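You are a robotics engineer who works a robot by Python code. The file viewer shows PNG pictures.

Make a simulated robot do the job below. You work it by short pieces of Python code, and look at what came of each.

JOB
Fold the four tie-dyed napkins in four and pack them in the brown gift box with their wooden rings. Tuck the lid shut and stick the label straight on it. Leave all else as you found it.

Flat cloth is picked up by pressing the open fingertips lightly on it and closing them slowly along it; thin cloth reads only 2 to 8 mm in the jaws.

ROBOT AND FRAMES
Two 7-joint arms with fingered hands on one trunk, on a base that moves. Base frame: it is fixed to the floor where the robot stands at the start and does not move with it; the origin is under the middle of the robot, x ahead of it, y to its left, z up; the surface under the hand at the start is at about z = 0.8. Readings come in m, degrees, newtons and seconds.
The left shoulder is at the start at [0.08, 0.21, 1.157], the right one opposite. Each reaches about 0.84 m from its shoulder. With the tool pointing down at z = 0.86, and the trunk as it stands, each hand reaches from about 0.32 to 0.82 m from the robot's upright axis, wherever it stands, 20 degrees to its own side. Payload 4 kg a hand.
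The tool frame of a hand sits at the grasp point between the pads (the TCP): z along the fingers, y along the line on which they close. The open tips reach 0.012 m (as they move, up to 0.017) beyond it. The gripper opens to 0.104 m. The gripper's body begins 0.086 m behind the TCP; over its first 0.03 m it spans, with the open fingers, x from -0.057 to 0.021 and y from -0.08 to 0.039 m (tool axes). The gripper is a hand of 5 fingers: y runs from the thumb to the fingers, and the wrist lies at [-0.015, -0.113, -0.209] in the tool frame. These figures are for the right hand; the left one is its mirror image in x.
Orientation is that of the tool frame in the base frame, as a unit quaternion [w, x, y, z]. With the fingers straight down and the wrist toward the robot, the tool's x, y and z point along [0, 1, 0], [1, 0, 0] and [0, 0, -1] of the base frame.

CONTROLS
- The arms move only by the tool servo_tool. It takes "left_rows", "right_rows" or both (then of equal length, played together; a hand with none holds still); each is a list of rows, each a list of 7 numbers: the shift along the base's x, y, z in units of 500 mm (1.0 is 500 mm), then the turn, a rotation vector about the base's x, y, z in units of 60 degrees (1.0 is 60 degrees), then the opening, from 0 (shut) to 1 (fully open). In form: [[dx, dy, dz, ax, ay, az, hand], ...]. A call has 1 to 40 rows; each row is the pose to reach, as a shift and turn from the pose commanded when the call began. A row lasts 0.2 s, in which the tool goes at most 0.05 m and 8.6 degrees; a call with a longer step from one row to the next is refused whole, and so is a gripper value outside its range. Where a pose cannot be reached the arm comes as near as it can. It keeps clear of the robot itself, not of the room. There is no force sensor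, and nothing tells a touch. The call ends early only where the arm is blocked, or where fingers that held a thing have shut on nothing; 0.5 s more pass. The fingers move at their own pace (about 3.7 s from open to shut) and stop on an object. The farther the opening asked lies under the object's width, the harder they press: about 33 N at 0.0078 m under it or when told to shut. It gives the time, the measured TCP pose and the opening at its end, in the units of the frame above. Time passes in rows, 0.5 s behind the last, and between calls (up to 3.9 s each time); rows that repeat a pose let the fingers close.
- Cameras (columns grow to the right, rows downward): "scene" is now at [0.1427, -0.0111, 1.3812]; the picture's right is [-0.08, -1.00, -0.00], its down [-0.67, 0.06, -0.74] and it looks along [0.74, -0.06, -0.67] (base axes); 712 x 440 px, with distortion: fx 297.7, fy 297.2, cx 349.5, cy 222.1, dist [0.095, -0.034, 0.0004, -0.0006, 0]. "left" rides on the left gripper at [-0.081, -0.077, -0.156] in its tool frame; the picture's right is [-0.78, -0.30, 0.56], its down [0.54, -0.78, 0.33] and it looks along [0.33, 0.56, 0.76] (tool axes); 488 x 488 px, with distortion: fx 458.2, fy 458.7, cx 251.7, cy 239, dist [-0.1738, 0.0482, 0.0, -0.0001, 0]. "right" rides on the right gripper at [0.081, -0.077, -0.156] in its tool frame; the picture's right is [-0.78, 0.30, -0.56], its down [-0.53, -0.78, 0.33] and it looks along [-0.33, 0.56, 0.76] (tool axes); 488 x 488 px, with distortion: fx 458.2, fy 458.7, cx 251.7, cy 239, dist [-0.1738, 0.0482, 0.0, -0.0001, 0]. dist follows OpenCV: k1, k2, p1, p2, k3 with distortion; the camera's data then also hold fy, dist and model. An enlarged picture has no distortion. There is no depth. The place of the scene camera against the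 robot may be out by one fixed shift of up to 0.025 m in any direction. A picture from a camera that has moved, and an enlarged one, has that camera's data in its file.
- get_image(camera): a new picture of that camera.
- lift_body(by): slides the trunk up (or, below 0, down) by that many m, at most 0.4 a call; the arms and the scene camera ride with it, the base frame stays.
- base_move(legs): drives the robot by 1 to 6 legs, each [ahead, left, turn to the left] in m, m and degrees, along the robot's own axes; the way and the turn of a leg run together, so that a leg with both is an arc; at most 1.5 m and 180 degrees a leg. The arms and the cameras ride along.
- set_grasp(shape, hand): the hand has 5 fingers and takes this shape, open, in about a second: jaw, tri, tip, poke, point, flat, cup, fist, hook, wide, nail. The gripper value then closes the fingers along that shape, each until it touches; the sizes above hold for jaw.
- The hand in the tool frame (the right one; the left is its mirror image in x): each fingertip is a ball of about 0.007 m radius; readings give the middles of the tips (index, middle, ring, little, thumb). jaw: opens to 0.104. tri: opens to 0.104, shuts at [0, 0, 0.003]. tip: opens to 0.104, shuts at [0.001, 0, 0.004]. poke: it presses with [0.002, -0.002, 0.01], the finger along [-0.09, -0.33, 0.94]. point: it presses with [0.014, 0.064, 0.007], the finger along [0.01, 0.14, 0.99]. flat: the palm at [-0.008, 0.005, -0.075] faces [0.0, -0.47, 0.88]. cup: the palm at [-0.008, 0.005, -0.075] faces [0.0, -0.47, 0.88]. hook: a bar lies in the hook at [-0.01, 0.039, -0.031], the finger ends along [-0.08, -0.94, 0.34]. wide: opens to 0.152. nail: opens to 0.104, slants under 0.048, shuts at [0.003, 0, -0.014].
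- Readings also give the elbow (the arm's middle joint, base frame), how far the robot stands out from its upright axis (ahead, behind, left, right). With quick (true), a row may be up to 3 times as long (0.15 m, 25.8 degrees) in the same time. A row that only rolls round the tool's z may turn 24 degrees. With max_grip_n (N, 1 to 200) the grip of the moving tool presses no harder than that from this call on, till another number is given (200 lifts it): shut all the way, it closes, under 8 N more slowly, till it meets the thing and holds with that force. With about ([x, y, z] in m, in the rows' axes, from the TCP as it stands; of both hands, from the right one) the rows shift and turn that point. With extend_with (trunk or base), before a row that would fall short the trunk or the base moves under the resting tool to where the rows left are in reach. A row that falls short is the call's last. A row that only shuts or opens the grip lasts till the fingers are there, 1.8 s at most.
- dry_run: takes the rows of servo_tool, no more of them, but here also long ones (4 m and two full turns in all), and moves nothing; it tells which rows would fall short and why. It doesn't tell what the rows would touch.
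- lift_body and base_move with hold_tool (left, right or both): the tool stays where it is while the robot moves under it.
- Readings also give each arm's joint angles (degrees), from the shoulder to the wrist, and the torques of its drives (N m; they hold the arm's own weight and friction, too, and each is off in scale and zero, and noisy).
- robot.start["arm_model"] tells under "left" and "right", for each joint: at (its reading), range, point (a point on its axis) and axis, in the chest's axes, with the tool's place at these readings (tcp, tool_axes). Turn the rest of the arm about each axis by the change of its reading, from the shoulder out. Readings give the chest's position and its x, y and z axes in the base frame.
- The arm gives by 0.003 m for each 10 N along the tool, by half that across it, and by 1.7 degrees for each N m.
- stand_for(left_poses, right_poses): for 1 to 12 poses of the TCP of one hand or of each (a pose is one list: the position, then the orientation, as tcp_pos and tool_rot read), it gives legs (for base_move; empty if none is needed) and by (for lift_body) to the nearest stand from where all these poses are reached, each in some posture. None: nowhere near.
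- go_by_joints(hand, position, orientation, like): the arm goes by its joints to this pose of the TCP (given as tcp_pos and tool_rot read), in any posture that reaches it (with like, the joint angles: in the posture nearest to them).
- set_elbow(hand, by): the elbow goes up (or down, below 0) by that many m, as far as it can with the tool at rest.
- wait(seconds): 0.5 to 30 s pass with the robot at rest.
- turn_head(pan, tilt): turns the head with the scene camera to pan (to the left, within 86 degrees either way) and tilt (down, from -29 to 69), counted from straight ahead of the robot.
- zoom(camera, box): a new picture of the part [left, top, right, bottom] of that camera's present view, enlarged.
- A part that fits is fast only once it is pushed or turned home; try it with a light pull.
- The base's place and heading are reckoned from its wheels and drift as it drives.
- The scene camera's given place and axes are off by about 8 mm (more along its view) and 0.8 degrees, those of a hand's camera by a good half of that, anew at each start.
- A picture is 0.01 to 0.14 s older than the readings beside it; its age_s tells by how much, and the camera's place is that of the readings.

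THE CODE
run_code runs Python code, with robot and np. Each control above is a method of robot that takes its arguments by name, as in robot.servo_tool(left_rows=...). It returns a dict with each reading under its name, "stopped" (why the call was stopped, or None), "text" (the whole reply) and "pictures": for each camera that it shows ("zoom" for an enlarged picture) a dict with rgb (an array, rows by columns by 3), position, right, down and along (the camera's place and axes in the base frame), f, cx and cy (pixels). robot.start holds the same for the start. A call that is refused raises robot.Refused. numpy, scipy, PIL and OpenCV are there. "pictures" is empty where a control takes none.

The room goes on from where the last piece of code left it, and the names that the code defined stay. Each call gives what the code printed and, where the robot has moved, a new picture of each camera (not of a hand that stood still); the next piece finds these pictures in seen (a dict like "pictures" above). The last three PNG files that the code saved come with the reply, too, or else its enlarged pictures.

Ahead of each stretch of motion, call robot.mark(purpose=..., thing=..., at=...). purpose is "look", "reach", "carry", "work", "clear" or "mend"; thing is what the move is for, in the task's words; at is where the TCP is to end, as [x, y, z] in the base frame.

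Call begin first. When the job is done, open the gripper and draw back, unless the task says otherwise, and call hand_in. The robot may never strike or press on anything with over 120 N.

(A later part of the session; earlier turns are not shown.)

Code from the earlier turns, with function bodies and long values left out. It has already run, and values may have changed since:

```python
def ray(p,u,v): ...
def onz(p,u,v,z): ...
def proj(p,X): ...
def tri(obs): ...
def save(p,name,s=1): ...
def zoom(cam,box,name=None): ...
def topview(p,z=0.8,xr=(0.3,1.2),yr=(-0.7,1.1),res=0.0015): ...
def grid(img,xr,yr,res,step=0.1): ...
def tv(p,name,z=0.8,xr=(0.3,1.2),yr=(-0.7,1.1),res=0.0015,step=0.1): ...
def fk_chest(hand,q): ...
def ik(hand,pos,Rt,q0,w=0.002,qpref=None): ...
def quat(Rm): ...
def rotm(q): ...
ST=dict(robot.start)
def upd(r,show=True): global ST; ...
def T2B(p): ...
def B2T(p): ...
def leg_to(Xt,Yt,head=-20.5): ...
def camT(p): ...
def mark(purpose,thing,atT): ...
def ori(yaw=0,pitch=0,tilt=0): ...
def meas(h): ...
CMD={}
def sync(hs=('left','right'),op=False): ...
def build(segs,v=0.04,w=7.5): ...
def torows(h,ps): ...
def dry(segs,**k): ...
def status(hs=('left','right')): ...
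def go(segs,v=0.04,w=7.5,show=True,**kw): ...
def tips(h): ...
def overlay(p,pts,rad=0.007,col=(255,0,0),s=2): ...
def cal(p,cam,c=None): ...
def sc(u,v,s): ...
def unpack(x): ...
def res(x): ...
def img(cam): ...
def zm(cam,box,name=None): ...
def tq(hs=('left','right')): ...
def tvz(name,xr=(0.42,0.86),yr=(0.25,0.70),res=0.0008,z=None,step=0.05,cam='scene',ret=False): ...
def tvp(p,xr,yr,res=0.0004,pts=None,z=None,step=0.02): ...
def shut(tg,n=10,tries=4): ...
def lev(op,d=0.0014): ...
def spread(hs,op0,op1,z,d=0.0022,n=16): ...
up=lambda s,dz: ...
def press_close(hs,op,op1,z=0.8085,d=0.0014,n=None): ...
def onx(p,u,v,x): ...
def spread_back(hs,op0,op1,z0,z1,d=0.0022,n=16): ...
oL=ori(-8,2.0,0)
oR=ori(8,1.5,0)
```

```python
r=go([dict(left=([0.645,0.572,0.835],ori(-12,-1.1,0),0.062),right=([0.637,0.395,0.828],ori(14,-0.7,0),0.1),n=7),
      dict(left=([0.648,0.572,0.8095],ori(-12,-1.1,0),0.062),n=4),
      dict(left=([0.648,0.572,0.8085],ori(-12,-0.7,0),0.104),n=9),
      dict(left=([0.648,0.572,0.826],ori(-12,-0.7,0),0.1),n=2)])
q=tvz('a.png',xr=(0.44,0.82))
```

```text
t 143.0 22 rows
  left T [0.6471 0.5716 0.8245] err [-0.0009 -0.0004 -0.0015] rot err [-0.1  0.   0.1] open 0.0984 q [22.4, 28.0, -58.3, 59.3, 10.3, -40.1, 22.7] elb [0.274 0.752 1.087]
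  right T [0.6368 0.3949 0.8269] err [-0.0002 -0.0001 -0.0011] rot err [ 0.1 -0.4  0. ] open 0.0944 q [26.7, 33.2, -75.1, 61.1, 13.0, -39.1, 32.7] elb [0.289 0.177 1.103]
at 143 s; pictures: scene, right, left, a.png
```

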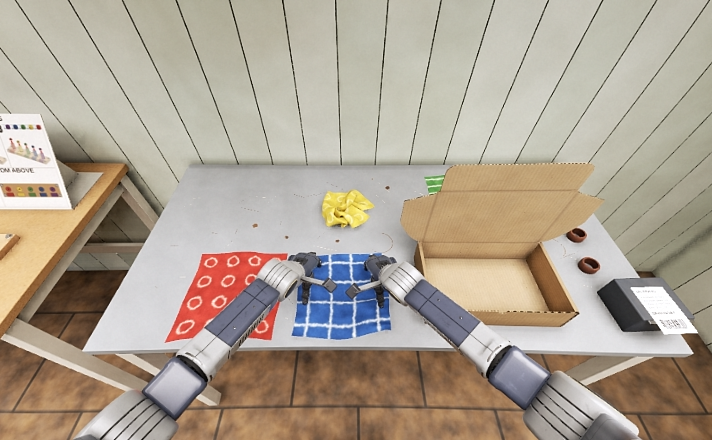

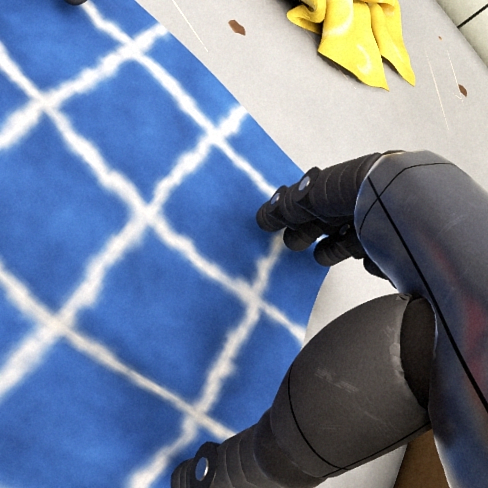

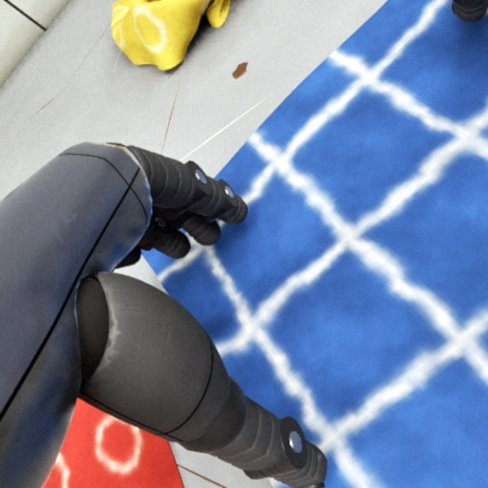

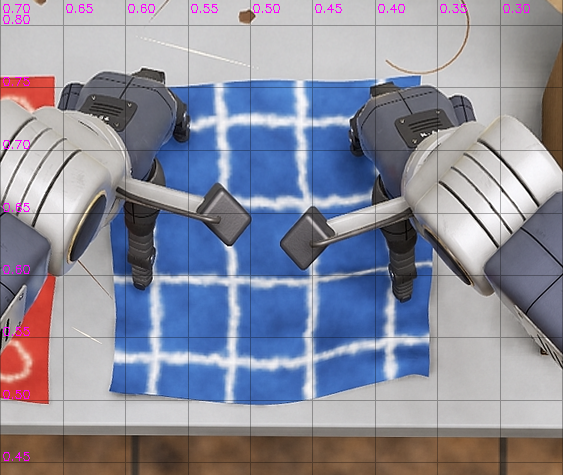

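```python
mark('work','blue napkin',[0.639,0.395,0.809])
hs={'left':([0.626,0.574],-13),'right':([0.639,0.395],14)}
hov,prs,cl=press_close(hs,0.094,0.055)
r=go([dict(hov,n=2),prs,cl])
q=tvz('a.png',xr=(0.44,0.82)); print(tips('left'),tips('right'))
```

```text
t 146.2 13 rows
  left T [0.6272 0.5735 0.8114] err [ 0.0012 -0.0005  0.0025] rot err [-0.1  0.1  0.2] open 0.0599 q [25.5, 23.9, -59.0, 61.1, 8.2, -38.3, 20.4] elb [0.253 0.749 1.079]
  right T [0.6401 0.3957 0.813 ] err [0.0011 0.0007 0.0041] rot err [ 0.1 -0.1  0. ] open 0.0597 q [24.2, 33.5, -74.0, 56.7, 13.2, -35.9, 33.2] elb [0.294 0.181 1.104]
[[0.6602 0.5595 0.8082]
 [0.6637 0.576  0.8077]
 [0.6672 0.5922 0.8124]
 [0.6722 0.6062 0.8246]
 [0.5872 0.5831 0.8072]] [[0.6728 0.41   0.8099]
 [0.6756 0.3935 0.8093]
 [0.6811 0.3776 0.8129]
 [0.6857 0.3642 0.8258]
 [0.5984 0.3856 0.8091]]
at 146 s; pictures: scene, right, left, a.png
```

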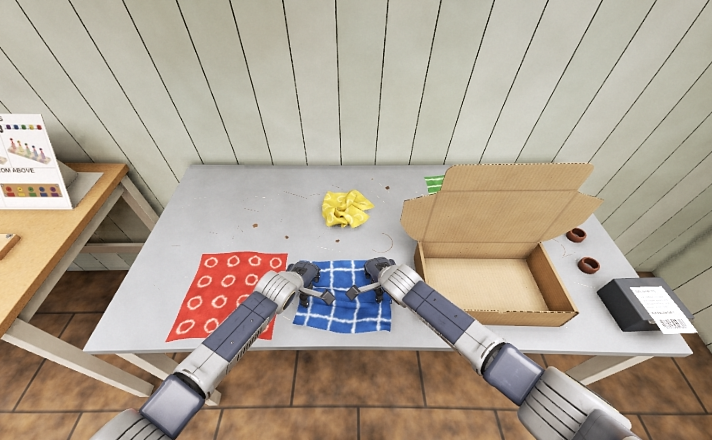

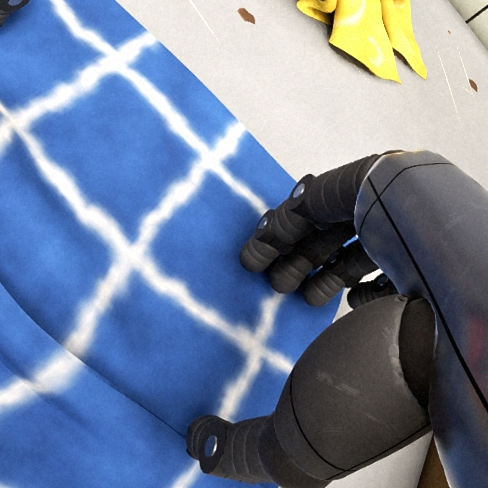

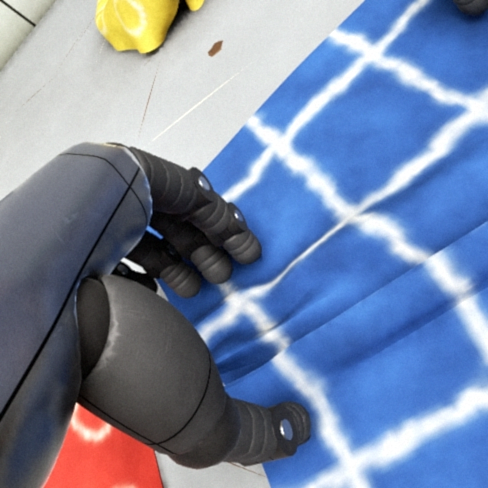

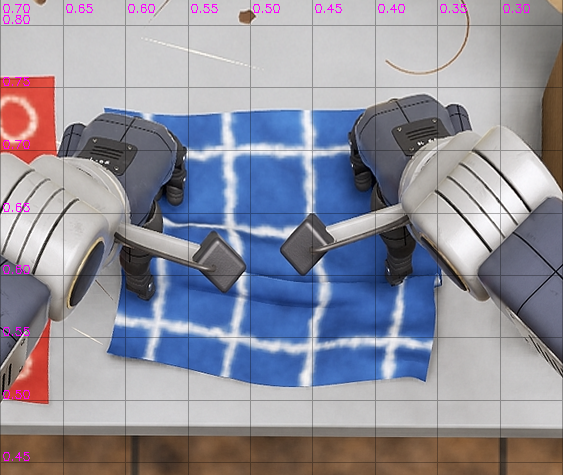

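```python
za=zm('scene',[285,255,400,340],'a.png')
La=img('left');Ra=img('right')
xr=(0.52,0.76)
save(np.hstack([tvp(La,xr,(0.47,0.65),pts=tips('left')),tvp(Ra,xr,(0.33,0.51),pts=tips('right'))]),'b.png')
zm('scene',[365,290,400,325],'c.png');
```

```text
at 146 s; pictures: a.png, b.png, c.png
```

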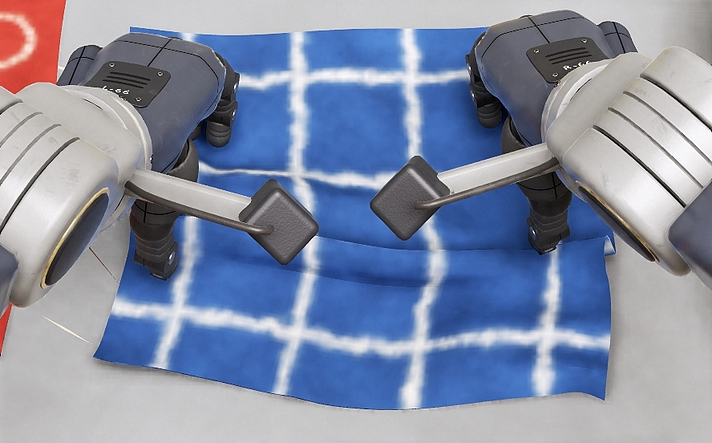

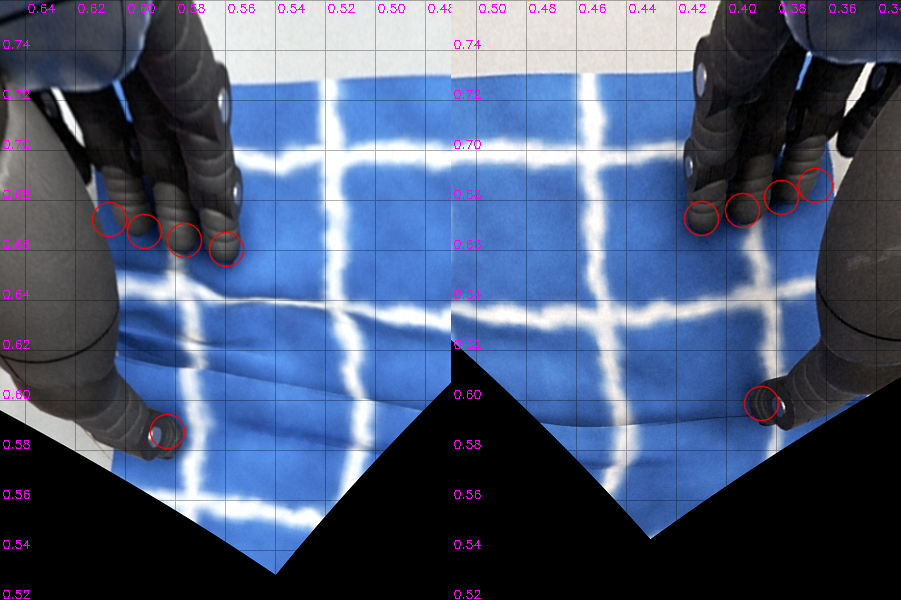

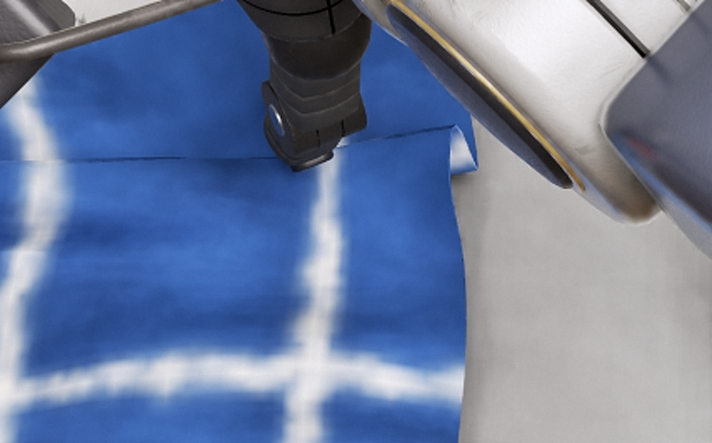

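```python
mark('mend','blue napkin',[0.635,0.395,0.809])
r=go([dict(left=([0.627,0.574,0.8088],ori(-13,-0.7,0),0.104),right=([0.64,0.395,0.8088],ori(14,-0.9,0),0.104),n=9),
      dict(left=([0.627,0.574,0.828],None,0.1),right=([0.64,0.395,0.828],None,0.1),n=2)])
q=tvz('a.png',xr=(0.44,0.82))
```

```text
t 155.2 11 rows
  left T [0.6263 0.5744 0.8263] err [-0.0007  0.0004 -0.0017] rot err [-0.1 -0.1  0.1] open 0.0963 q [27.1, 23.3, -58.9, 65.2, 8.5, -41.8, 19.0] elb [0.248 0.75  1.077]
  right T [0.6391 0.3944 0.8268] err [-0.0009 -0.0006 -0.0012] rot err [ 0.2 -0.3  0. ] open 0.0975 q [26.8, 34.0, -75.8, 60.8, 13.8, -38.8, 33.1] elb [0.292 0.174 1.105]
at 155 s; pictures: scene, right, left, a.png
```

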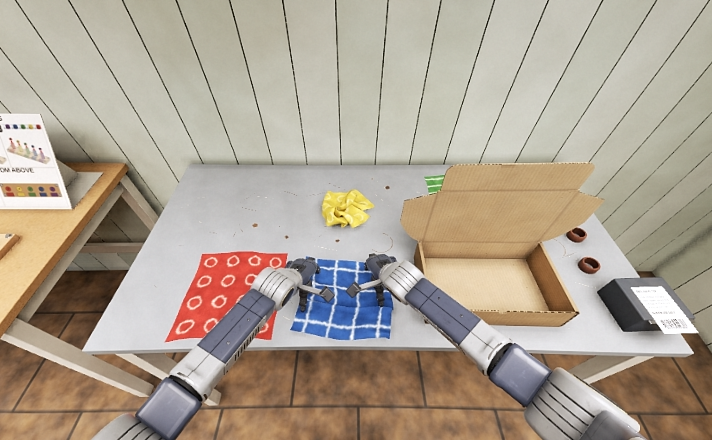

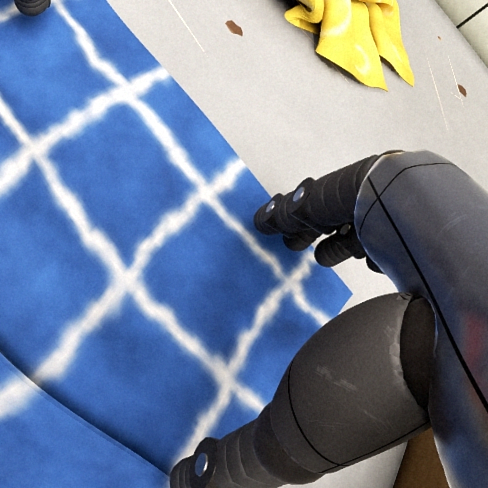

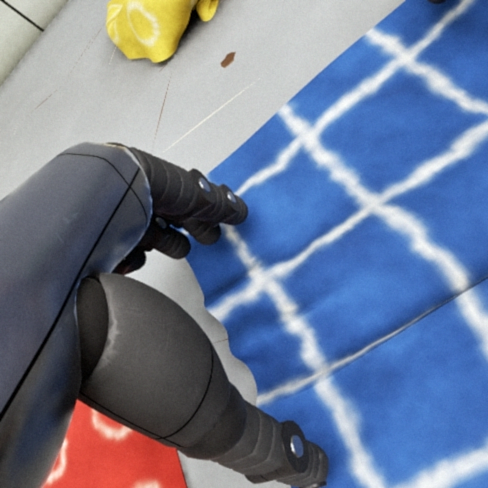

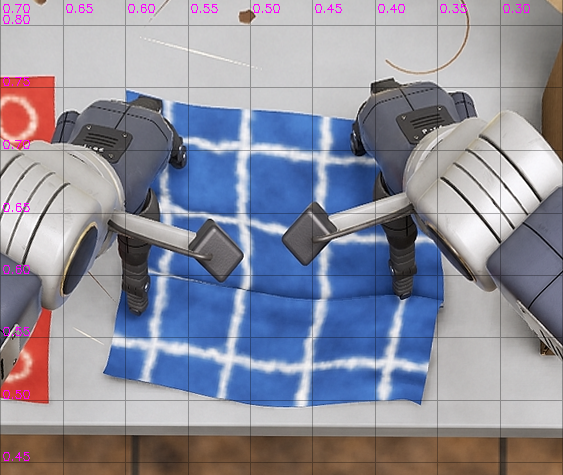

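```python
r=go([dict(left=([0.625,0.573,0.828],ori(-13,-1.2,0),0.05),right=([0.583,0.392,0.828],ori(10,-1.1,0),0.05),n=9),
      dict(right=([0.578,0.392,0.8092],ori(10,-1.1,0),0.05),n=4),
      dict(right=([0.598,0.395,0.8085],ori(10,-0.7,0),0.098),n=10),
      dict(right=([0.605,0.395,0.828],ori(12,-0.7,0),0.09),n=2)])
q=tvz('a.png',xr=(0.44,0.82))
```

```text
STOPPED stopped in row 25 (right hand): the held thing left the tool; the commanded pose is now the measured one
time_s: 161.0
left_tcp_pos: [0.7858, 0.3178, 0.8263]
left_tool_rot: [0.01, 0.88, 0.474, 0.005]
left_opening: 0.05
left_shape: jaw
left_fingertips: [[-0.0065, 0.0319, 0.0043], [0.0107, 0.032, 0.0042], [0.0265, 0.0331, 0.0006], [0.0419, 0.0343, -0.0115], [0.0002, -0.0329, 0.0031]]
left_joint angles: [27.2, 22.7, -58.9, 65.5, 7.5, -41.3, 19.4]
left_joint torques: [0.66, 8.61, 1.11, 9.29, -0.11, 0.96, 0.01]
left_elbow: [0.492, 0.616, 1.076]
right_tcp_pos: [0.7047, 0.1582, 0.8268]
right_tool_rot: [0.006, 0.758, 0.653, 0.004]
right_opening: 0.0804
right_shape: jaw
right_fingertips: [[0.0066, 0.0463,
  left T [0.6247 0.5729 0.8263] err [-0.0023 -0.0011 -0.0017] rot err [-0.2 -0.6  0.1] open 0.05 q [27.2, 22.7, -58.9, 65.5, 7.5, -41.3, 19.4] elb [0.245 0.749 1.076]
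  right T [0.6047 0.395  0.8268] err [-0.0353 -0.     -0.0012] rot err [-0.1  0.1 -2. ] open 0.0804 q [33.1, 27.0, -77.2, 68.6, 5.8, -43.0, 34.7] elb [0.255 0.177 1.088]
at 161 s; pictures: scene, right, left, a.png
```

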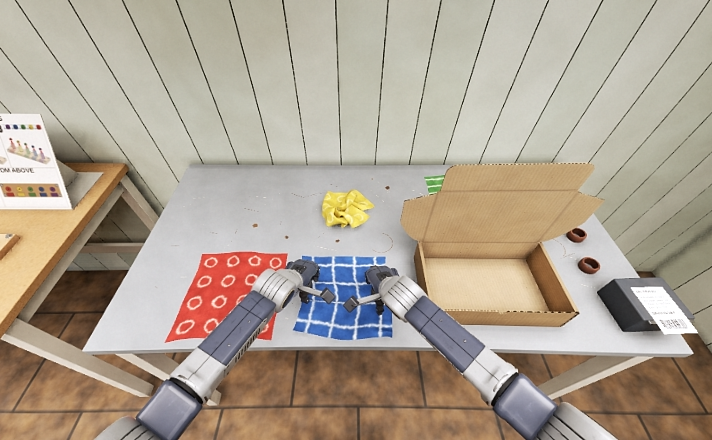

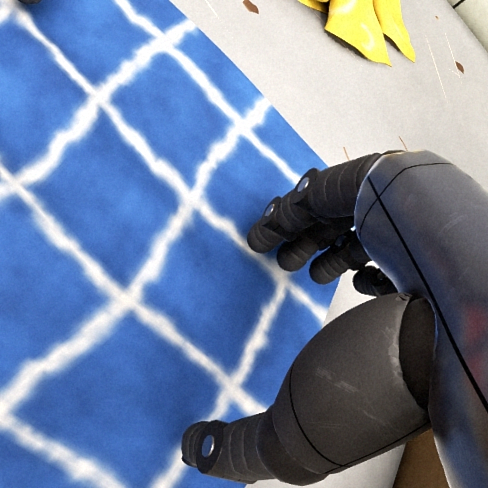

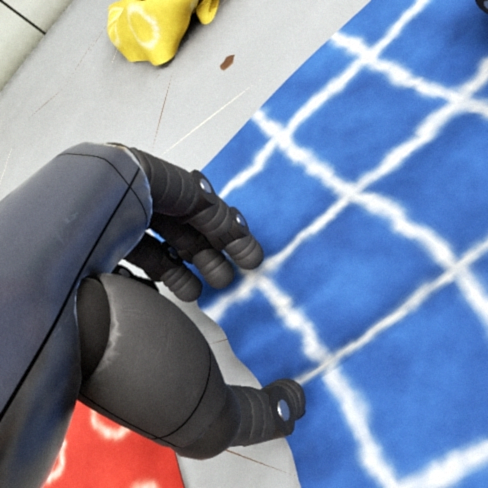

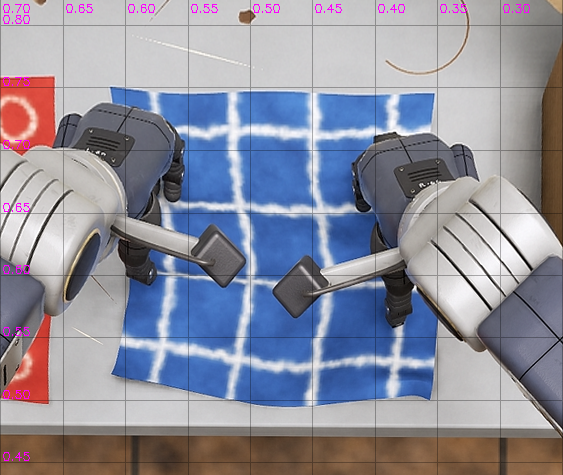

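```python
mark('work','blue napkin',[0.6215,0.382,0.809])
hs={'left':([0.630,0.565],-13),'right':([0.6205,0.382],12)}
hov,prs,cl=press_close(hs,0.06,0.036,d=0.0013)
r=go([dict(hov,n=5),prs,cl])
q=tvz('a.png',xr=(0.44,0.82)); print(tips('left'),tips('right'))
```

```text
STOPPED stopped in row 10 (right hand): the held thing left the tool; the commanded pose is now the measured one
time_s: 165.0
left_tcp_pos: [0.7882, 0.3073, 0.8112]
left_tool_rot: [0.009, 0.88, 0.474, 0.005]
left_opening: 0.0201
left_shape: jaw
left_fingertips: [[-0.0058, 0.0165, 0.0033], [0.0108, 0.0163, 0.0041], [0.026, 0.0118, 0.0021], [0.0429, 0.0144, -0.0121], [-0.0015, -0.014, 0.0021]]
left_joint angles: [22.8, 24.5, -57.9, 60.2, 7.1, -38.2, 22.5]
left_joint torques: [0.78, 7.09, 0.9, 7.12, -0.17, 0.53, 0.03]
left_elbow: [0.503, 0.608, 1.08]
right_tcp_pos: [0.7169, 0.1409, 0.8125]
right_tool_rot: [0.007, 0.757, 0.653, 0.006]
right_opening: 0.0585
right_shape: jaw
right_fingertips: [[0.0065, 0.0339
  left T [0.6307 0.5639 0.8112] err [ 0.0059 -0.009  -0.0151] rot err [0.1 0.1 0. ] open 0.0201 q [22.8, 24.5, -57.9, 60.2, 7.1, -38.2, 22.5] elb [0.258 0.746 1.08 ]
  right T [0.6222 0.383  0.8125] err [ 0.0175 -0.0119 -0.0143] rot err [ 0.1 -0.2  0.1] open 0.0585 q [30.2, 29.5, -75.3, 62.2, 9.0, -38.5, 33.4] elb [0.269 0.176 1.093]
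[[0.6455 0.5545 0.8082]
 [0.649  0.5707 0.8074]
 [0.648  0.5866 0.8094]
 [0.654  0.6025 0.8236]
 [0.6167 0.5655 0.8088]] [[0.654  0.3965 0.8092]
 [0.6573 0.3787 0.8094]
 [0.6614 0.3628 0.812 ]
 [0.6676 0.3481 0.8252]
 [0.582  0.3749 0.8086]]
at 165 s; pictures: scene, right, left, a.png
```

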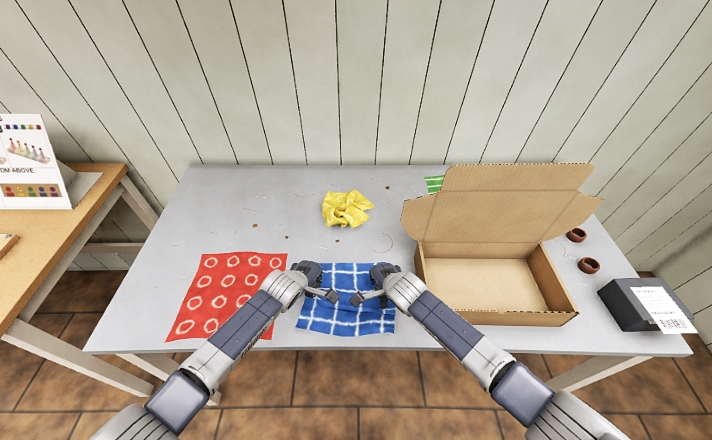

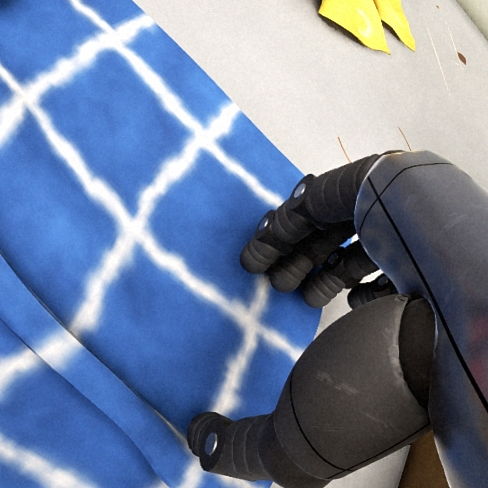

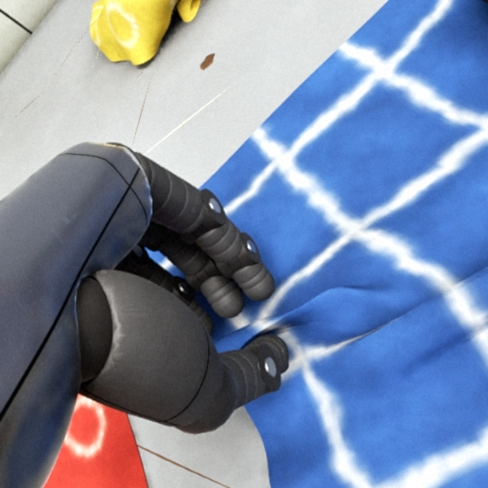

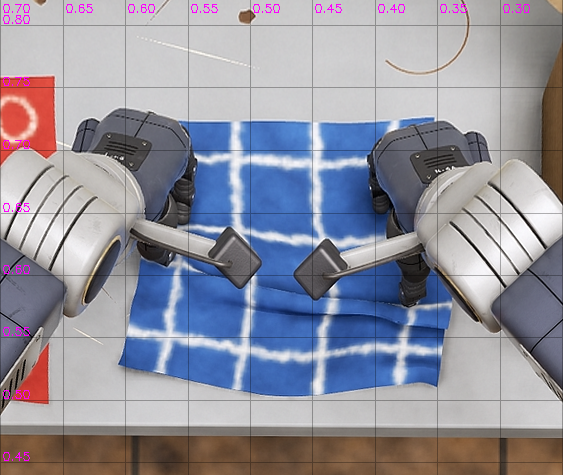

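```python
pL=[0.630,0.564,0.8098]
r=go([dict(left=(pL,ori(-13,-1.5,0),0.012),right=([0.622,0.383,0.821],None,0.06),n=1),
      dict(left=(pL,None,0.0),right=([0.606,0.380,0.821],ori(12,-1.3,0),0.04),n=5),
      dict(right=([0.606,0.380,0.821],None,0.04),n=1)])
Ra=img('right');La=img('left');xr=(0.52,0.76)
save(np.hstack([tvp(La,xr,(0.47,0.65),pts=tips('left')),tvp(Ra,xr,(0.33,0.51),pts=tips('right'))]),'b.png')
q=tvz('a.png',xr=(0.44,0.82)); print(tips('left'),tips('right'))
```

```text
t 167.5 7 rows
  left T [0.6296 0.564  0.8114] err [-0.0004 -0.      0.0016] rot err [ 0.1 -0.3  0.1] open 0.0049 q [23.1, 24.0, -57.9, 60.4, 6.1, -37.6, 22.8] elb [0.255 0.746 1.079]
  right T [0.6055 0.3794 0.8215] err [-0.0005 -0.0006  0.0005] rot err [-0.1  0.1 -0. ] open 0.0409 q [35.9, 26.1, -77.0, 67.9, 7.0, -41.0, 31.1] elb [0.247 0.175 1.086]
[[0.6367 0.5546 0.8075]
 [0.6429 0.5711 0.8076]
 [0.6393 0.5894 0.8104]
 [0.6454 0.6041 0.8231]
 [0.6319 0.5643 0.8132]] [[0.6306 0.3905 0.8185]
 [0.6342 0.3741 0.8182]
 [0.6382 0.3571 0.8211]
 [0.6438 0.3431 0.8346]
 [0.578  0.3737 0.8178]]
at 167 s; pictures: scene, right, left, b.png, a.png
```

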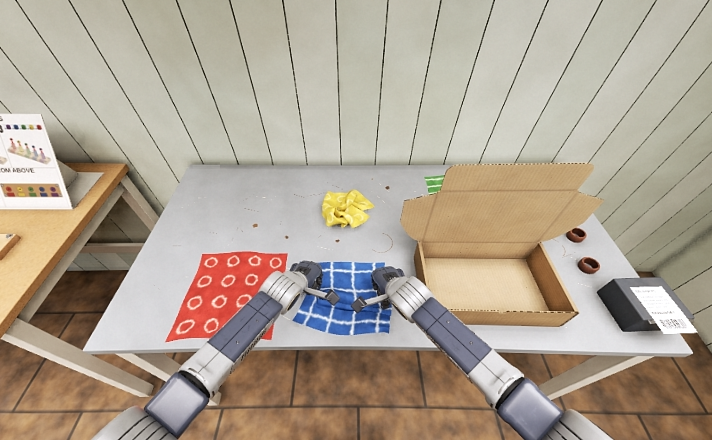

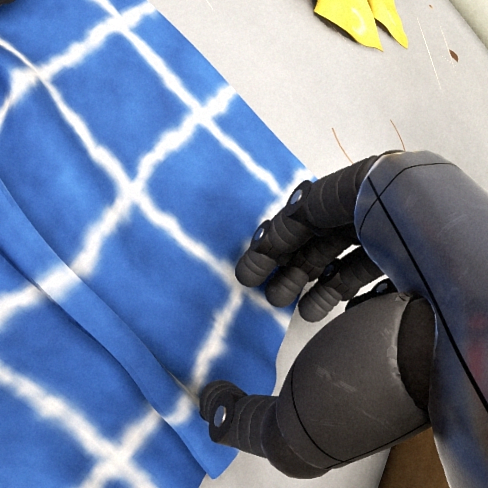

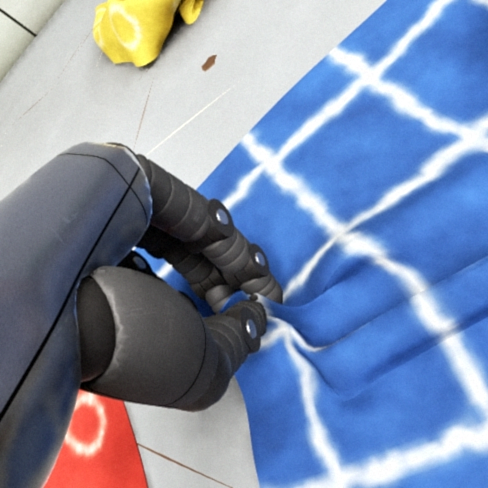

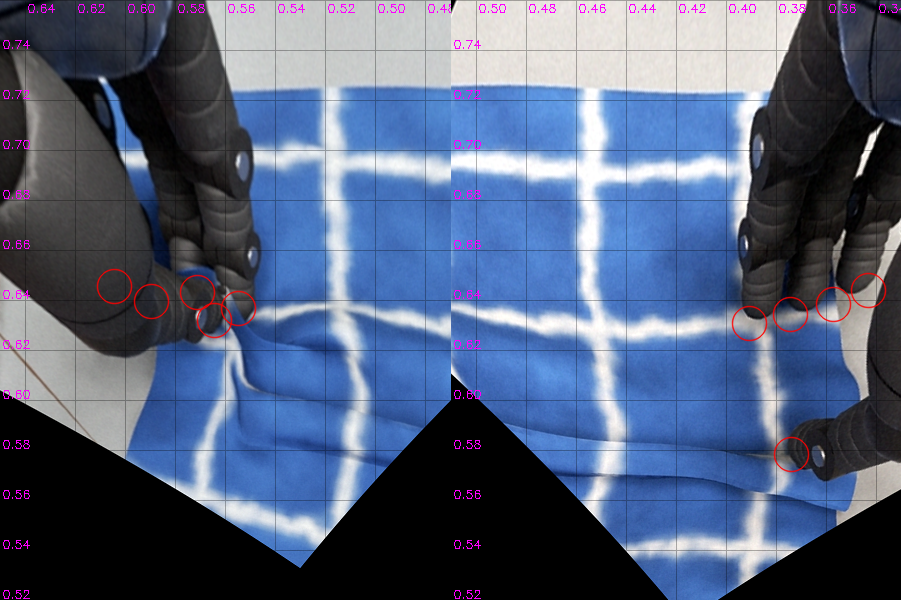

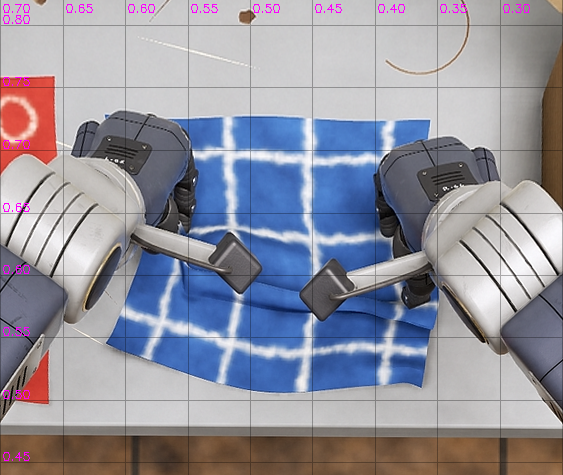

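```python
r=go([dict(left=([0.622,0.566,0.83],None,0.0),right=([0.607,0.381,0.8092],ori(12,-1.4,0),0.04),n=4)])
r=shut({'right':([0.606,0.381,0.8095],ori(12,-1.7,0))})
Ra=img('right');La=img('left');xr=(0.52,0.76)
save(np.hstack([tvp(La,xr,(0.47,0.65),pts=tips('left')),tvp(Ra,xr,(0.33,0.51),pts=tips('right'))]),'b.png')
q=tvz('a.png',xr=(0.44,0.82)); print(tips('left'),tips('right'))
```

```text
t 168.8 4 rows
  left T [0.6206 0.5665 0.8292] err [-0.0014  0.0005 -0.0008] rot err [ 0.  -0.1  0.1] open 0.0011 q [26.4, 21.8, -58.1, 66.5, 6.0, -41.8, 20.2] elb [0.242 0.746 1.075]
  right T [0.6071 0.381  0.8127] err [0.0001 0.     0.0035] rot err [-0.1 -0.   0.1] open 0.0414 q [34.4, 26.0, -76.3, 65.6, 6.2, -39.0, 32.0] elb [0.25  0.178 1.086]
STOPPED stopped in row 9 (right hand): the held thing left the tool; the commanded pose is now the measured one
time_s: 173.5
left_tcp_pos: [0.7805, 0.3129, 0.8289]
left_tool_rot: [0.011, 0.88, 0.474, 0.007]
left_opening: 0.0004
left_shape: jaw
left_fingertips: [[-0.0068, 0.0101, 0.004], [0.0133, 0.0103, 0.0043], [0.0269, 0.0012, 0.0006], [0.0434, 0.0044, -0.0117], [0.0024, 0.0018, -0.0009]]
left_joint angles: [26.4, 21.8, -58.1, 66.6, 5.9, -41.9, 20.2]
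left_joint torques: [0.9, 7.62, 1.61, 9.33, -0.14, 0.88, -0.03]
left_elbow: [0.488, 0.614, 1.074]
right_tcp_pos: [0.7027, 0.1445, 0.8134]
right_tool_rot: [0.014, 0.756, 0.654, 0.009]
right_opening: 0.0
right_shape: jaw
right_fingertips: [[0.0068, 0.0045,
  right T [0.6076 0.3814 0.8134] err [0.0006 0.0004 0.0042] rot err [-0.2 -0.5  0.2] open 0.0 q [35.0, 25.5, -76.4, 66.2, 5.2, -38.7, 32.0] elb [0.246 0.178 1.084]
  right T [0.6071 0.3815 0.8125] err [0.0011 0.0005 0.0027] rot err [ 0.  -0.5  0.2] open 0.0 q [35.1, 25.3, -76.4, 65.9, 5.1, -38.2, 31.9] elb [0.246 0.178 1.084]
[[0.6294 0.5577 0.8253]
 [0.6341 0.5772 0.825 ]
 [0.6282 0.5925 0.8285]
 [0.6347 0.608  0.8409]
 [0.6233 0.5685 0.83  ]] [[0.6088 0.39   0.8081]
 [0.6105 0.3702 0.8079]
 [0.6131 0.3541 0.8126]
 [0.6178 0.3392 0.8251]
 [0.6199 0.382  0.8152]]
at 175 s; pictures: scene, right, left, b.png, a.png
```

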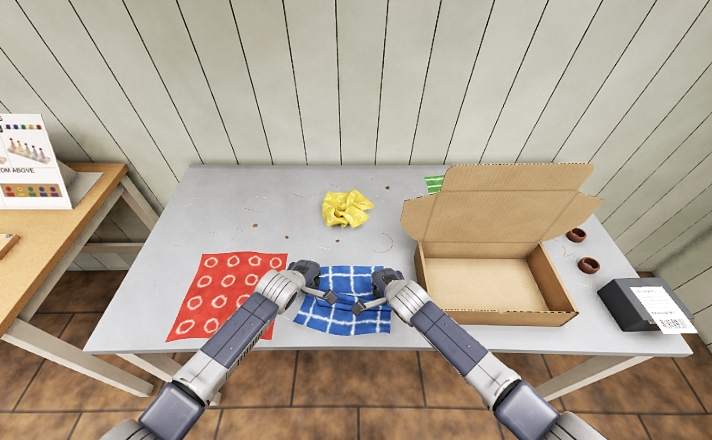

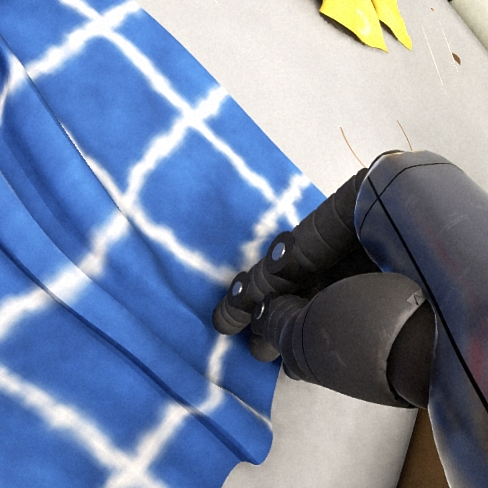

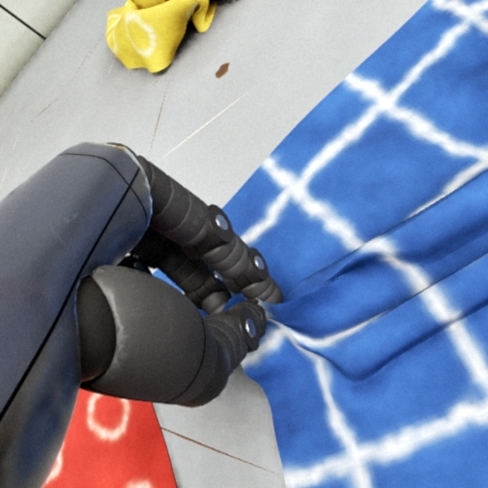

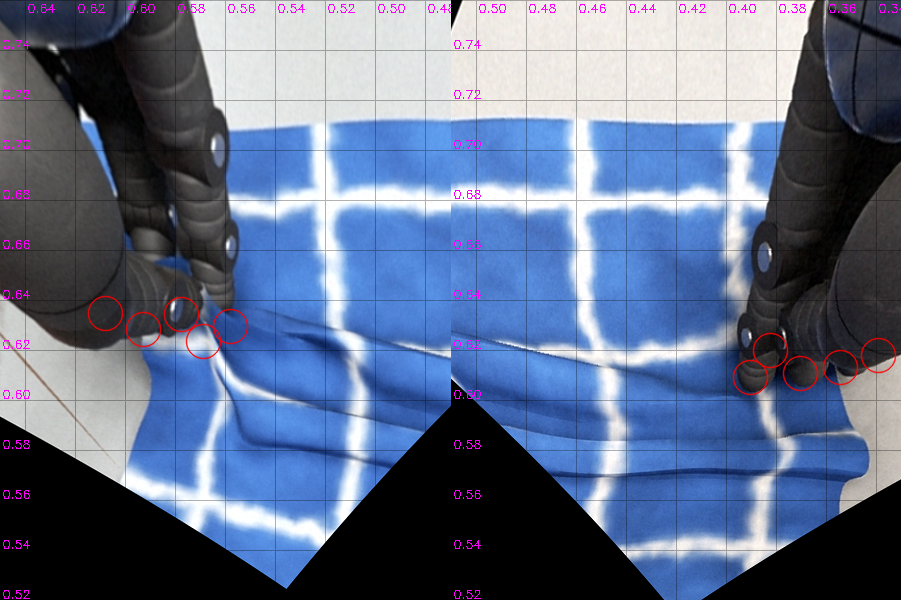

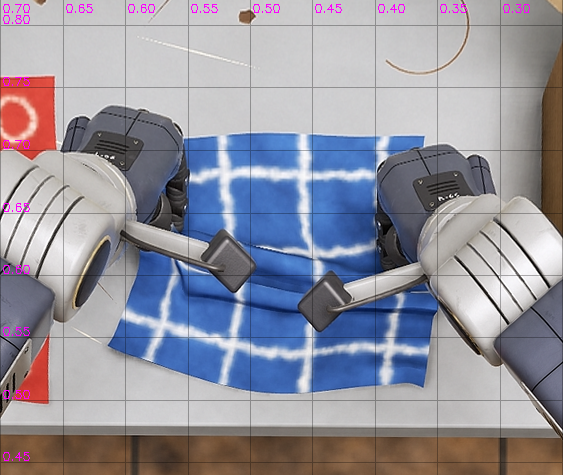

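```python
mark('mend','blue napkin',[0.607,0.381,0.809])
r=go([dict(right=([0.607,0.381,0.826],None,0.004),n=1),dict(right=([0.607,0.383,0.826],ori(12,-1.6,0),0.056),n=10)])
Ra=img('right');xr=(0.52,0.76)
save(tvp(Ra,xr,(0.33,0.51),pts=tips('right')),'b.png')
q=tvz('a.png',xr=(0.44,0.82)); print(tips('right'))
```

```text
t 179.2 11 rows
  right T [0.607  0.3828 0.8256] err [-0.     -0.0002 -0.0004] rot err [-0.1 -0.4  0.2] open 0.0543 q [35.9, 25.3, -76.3, 68.9, 5.6, -41.1, 31.0] elb [0.245 0.177 1.084]
[[0.6402 0.3959 0.8225]
 [0.6437 0.3782 0.8229]
 [0.6479 0.3629 0.8268]
 [0.6535 0.3483 0.8381]
 [0.5724 0.3754 0.8223]]
at 179 s; pictures: scene, right, b.png, a.png
```

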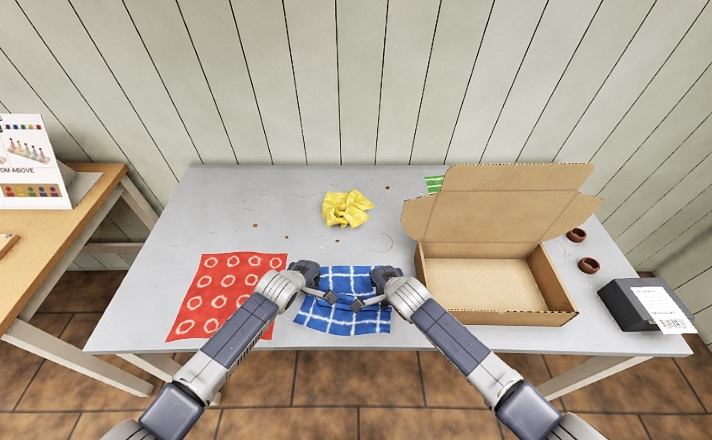

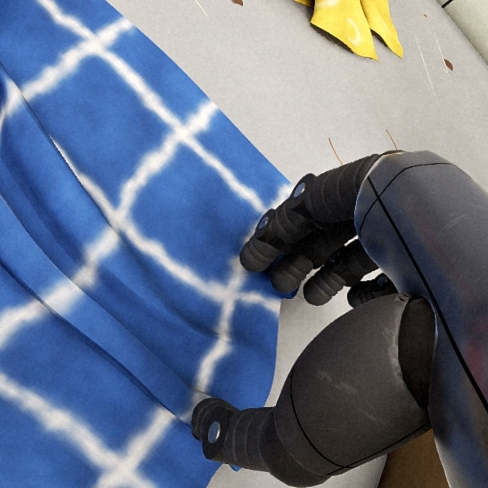

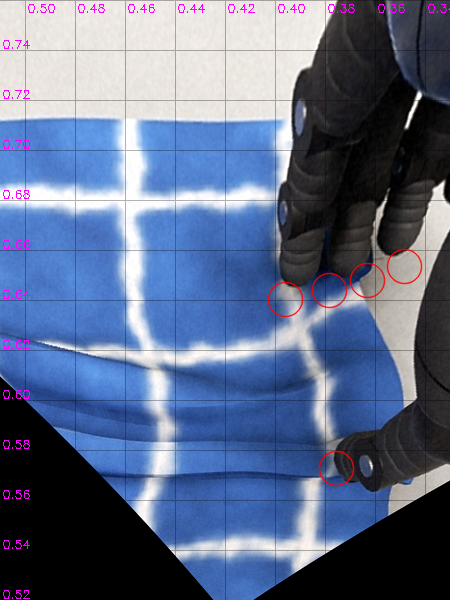

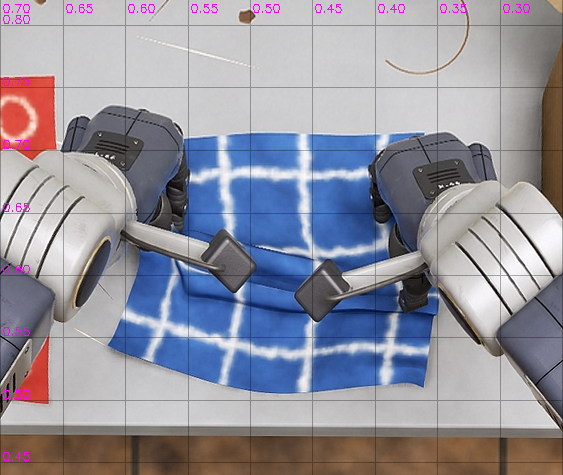

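```python
def close_sched(hs,op_to=0.0,z=0.809,d=0.002,step=0.004,tries=6,maxp=4.5):
    """hs: hand -> (centre xy, yaw). Close along the cloth with the pitch following the gap."""
    for k in range(tries):
        o0={h:min(ST[h+'_opening'],0.104) for h in hs}
        n=max(1,int(np.ceil(max(o0[h]-op_to for h in hs)/step)))
        segs=[]
        for i in range(1,n+1):
            s={'n':1}
            for h,(xy,yaw) in hs.items():
                op=max(op_to,o0[h]-step*i); dd=d[h] if isinstance(d,dict) else d; zz=z[h] if isinstance(z,dict) else z
                Rm=ori(yaw,max(-maxp,lev(op+0.004,dd)),0)
                s[h]=(np.array([xy[0],xy[1],zz+0.0002*(i%2)]),Rm,op)
            segs.append(s)
        if op_to==0: segs.append(dict({h:(None,None,0.0) for h in hs},n=1))
        import io,contextlib
        with contextlib.redirect_stdout(io.StringIO()): r=go(segs,show=False)
        if not r['stopped']: break
        print('stall at',[ST[h+'_opening'] for h in hs])
        if max(ST[h+'_opening'] for h in hs)<=op_to+0.003 and op_to>0: break
    status(tuple(hs)); return r
mark('work','blue napkin',[0.609,0.39,0.809])
r=go([dict(right=([0.609,0.39,0.822],ori(10,-2.0,0),0.04),n=3),dict(right=([0.609,0.39,0.809],ori(10,-2.0,0),0.042),n=3)])
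r=close_sched({'right':([0.609,0.39],10)})
Ra=img('right');xr=(0.52,0.76)
save(tvp(Ra,xr,(0.33,0.51),pts=tips('right')),'b.png')
q=tvz('a.png',xr=(0.44,0.82)); print(tips('right'))
```

```text
t 180.8 6 rows
  right T [0.6098 0.3906 0.8134] err [0.0008 0.0006 0.0044] rot err [ 0.3 -0.2 -0. ] open 0.0418 q [30.9, 25.1, -73.4, 64.9, 1.9, -39.4, 36.9] elb [0.251 0.187 1.083]
  right T [0.6086 0.3914 0.8111] err [-0.0004  0.0014  0.0019] rot err [ 0.2 -0.2  0. ] open 0.0057 q [32.8, 22.7, -73.6, 65.5, -2.4, -36.5, 37.7] elb [0.238 0.189 1.078]
[[0.6201 0.3983 0.8089]
 [0.6207 0.3818 0.8089]
 [0.6198 0.3649 0.8117]
 [0.6225 0.3498 0.824 ]
 [0.6127 0.3916 0.8132]]
at 184 s; pictures: scene, right, b.png, a.png
```

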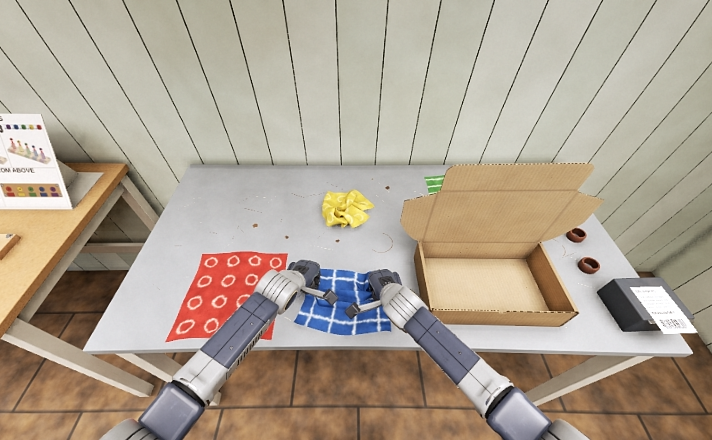

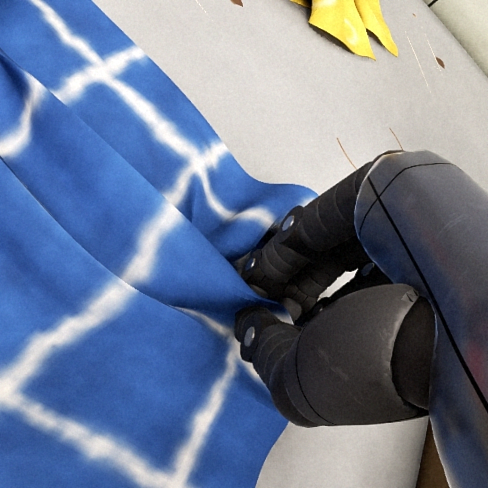

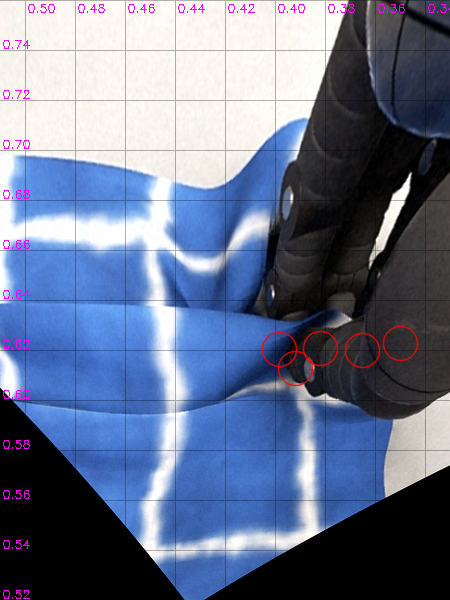

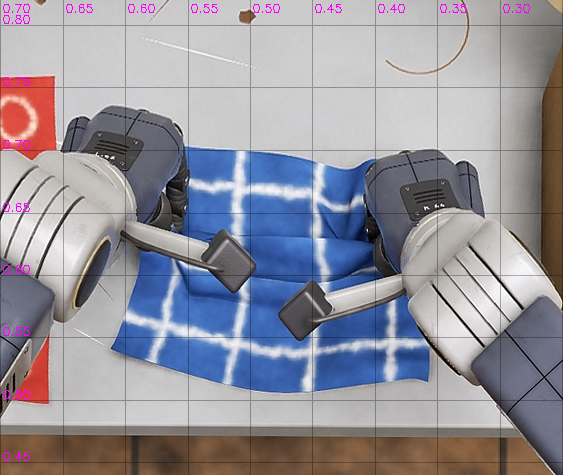

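```python
oL=ori(-12,0,0);oR=ori(12,0,0)
mark('work','blue napkin',[0.66,0.388,0.822])
r=go([dict(left=([0.618,0.566,0.84],None,0),right=([0.609,0.39,0.83],None,0),n=2),
      dict(left=([0.53,0.567,0.95],oL,0),right=([0.53,0.388,0.95],oR,0),v=0.025)])
zm('scene',[275,240,430,350],'a.png');
```

```text
t 186.3 8 rows
  left T [0.5297 0.5674 0.9492] err [-0.0003  0.0004 -0.0008] rot err [ 0.1 -0.2  0.2] open 0.0004 q [38.8, 3.4, -57.8, 104.1, -2.5, -69.0, 8.5] elb [0.153 0.704 1.057]
  right T [0.5299 0.3875 0.9499] err [-0.0001 -0.0005 -0.0001] rot err [ 0.1 -0.2  0.1] open 0.0036 q [56.8, 14.6, -85.3, 103.6, 2.5, -69.1, 20.5] elb [0.18  0.193 1.067]
at 186 s; pictures: scene, right, left, a.png
```

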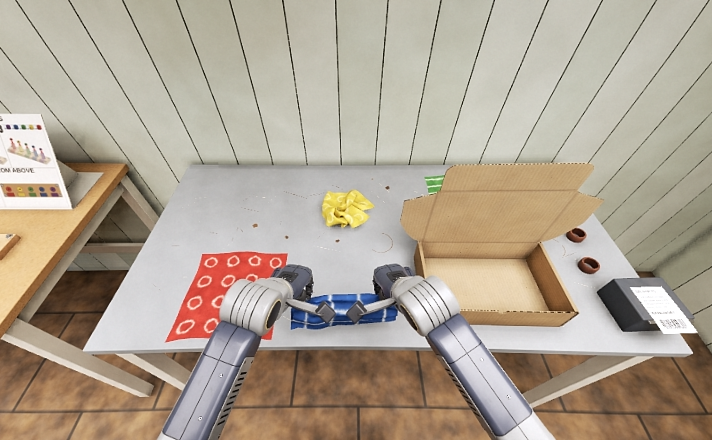

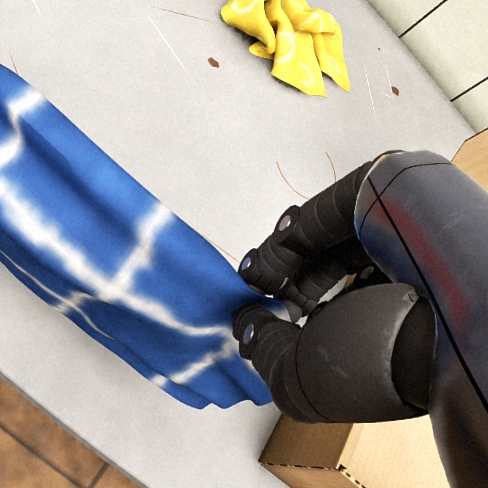

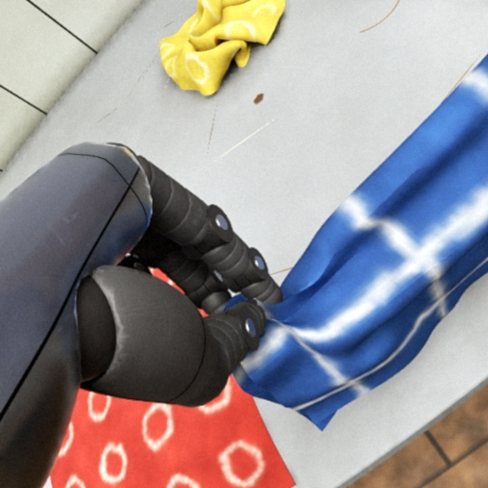

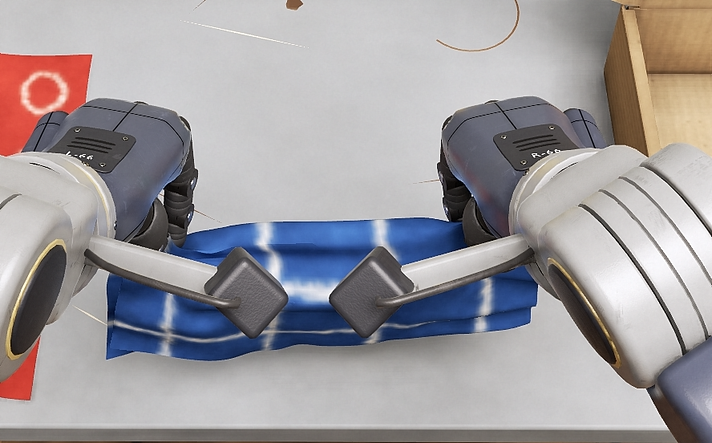

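```python
oL=ori(-12,-2,0);oR=ori(12,-2,0)
r=go([dict(left=([0.535,0.57,0.925],oL,0),right=([0.535,0.385,0.925],oR,0),v=0.015),
      dict(left=([0.61,0.57,0.865],oL,0),right=([0.61,0.385,0.865],oR,0),v=0.015),
      dict(left=([0.675,0.57,0.82],oL,0),right=([0.675,0.385,0.82],oR,0),v=0.015),
      dict(left=([0.69,0.57,0.814],oL,0),right=([0.69,0.385,0.814],oR,0),n=2)])
q=tvz('a.png',xr=(0.48,0.82))
```

```text
t 191.4 17 rows
  left T [0.6901 0.5703 0.813 ] err [ 0.0001  0.0003 -0.001 ] rot err [-0.1 -0.2  0.1] open 0.0004 q [13.3, 35.2, -54.3, 44.9, 14.7, -32.2, 22.7] elb [0.314 0.739 1.106]
  right T [0.6901 0.3854 0.8137] err [ 0.0001  0.0004 -0.0003] rot err [ 0.1 -0.2  0.1] open 0.0036 q [15.4, 39.7, -68.3, 44.0, 19.3, -30.6, 31.1] elb [0.33  0.198 1.122]
at 191 s; pictures: scene, right, left, a.png
```

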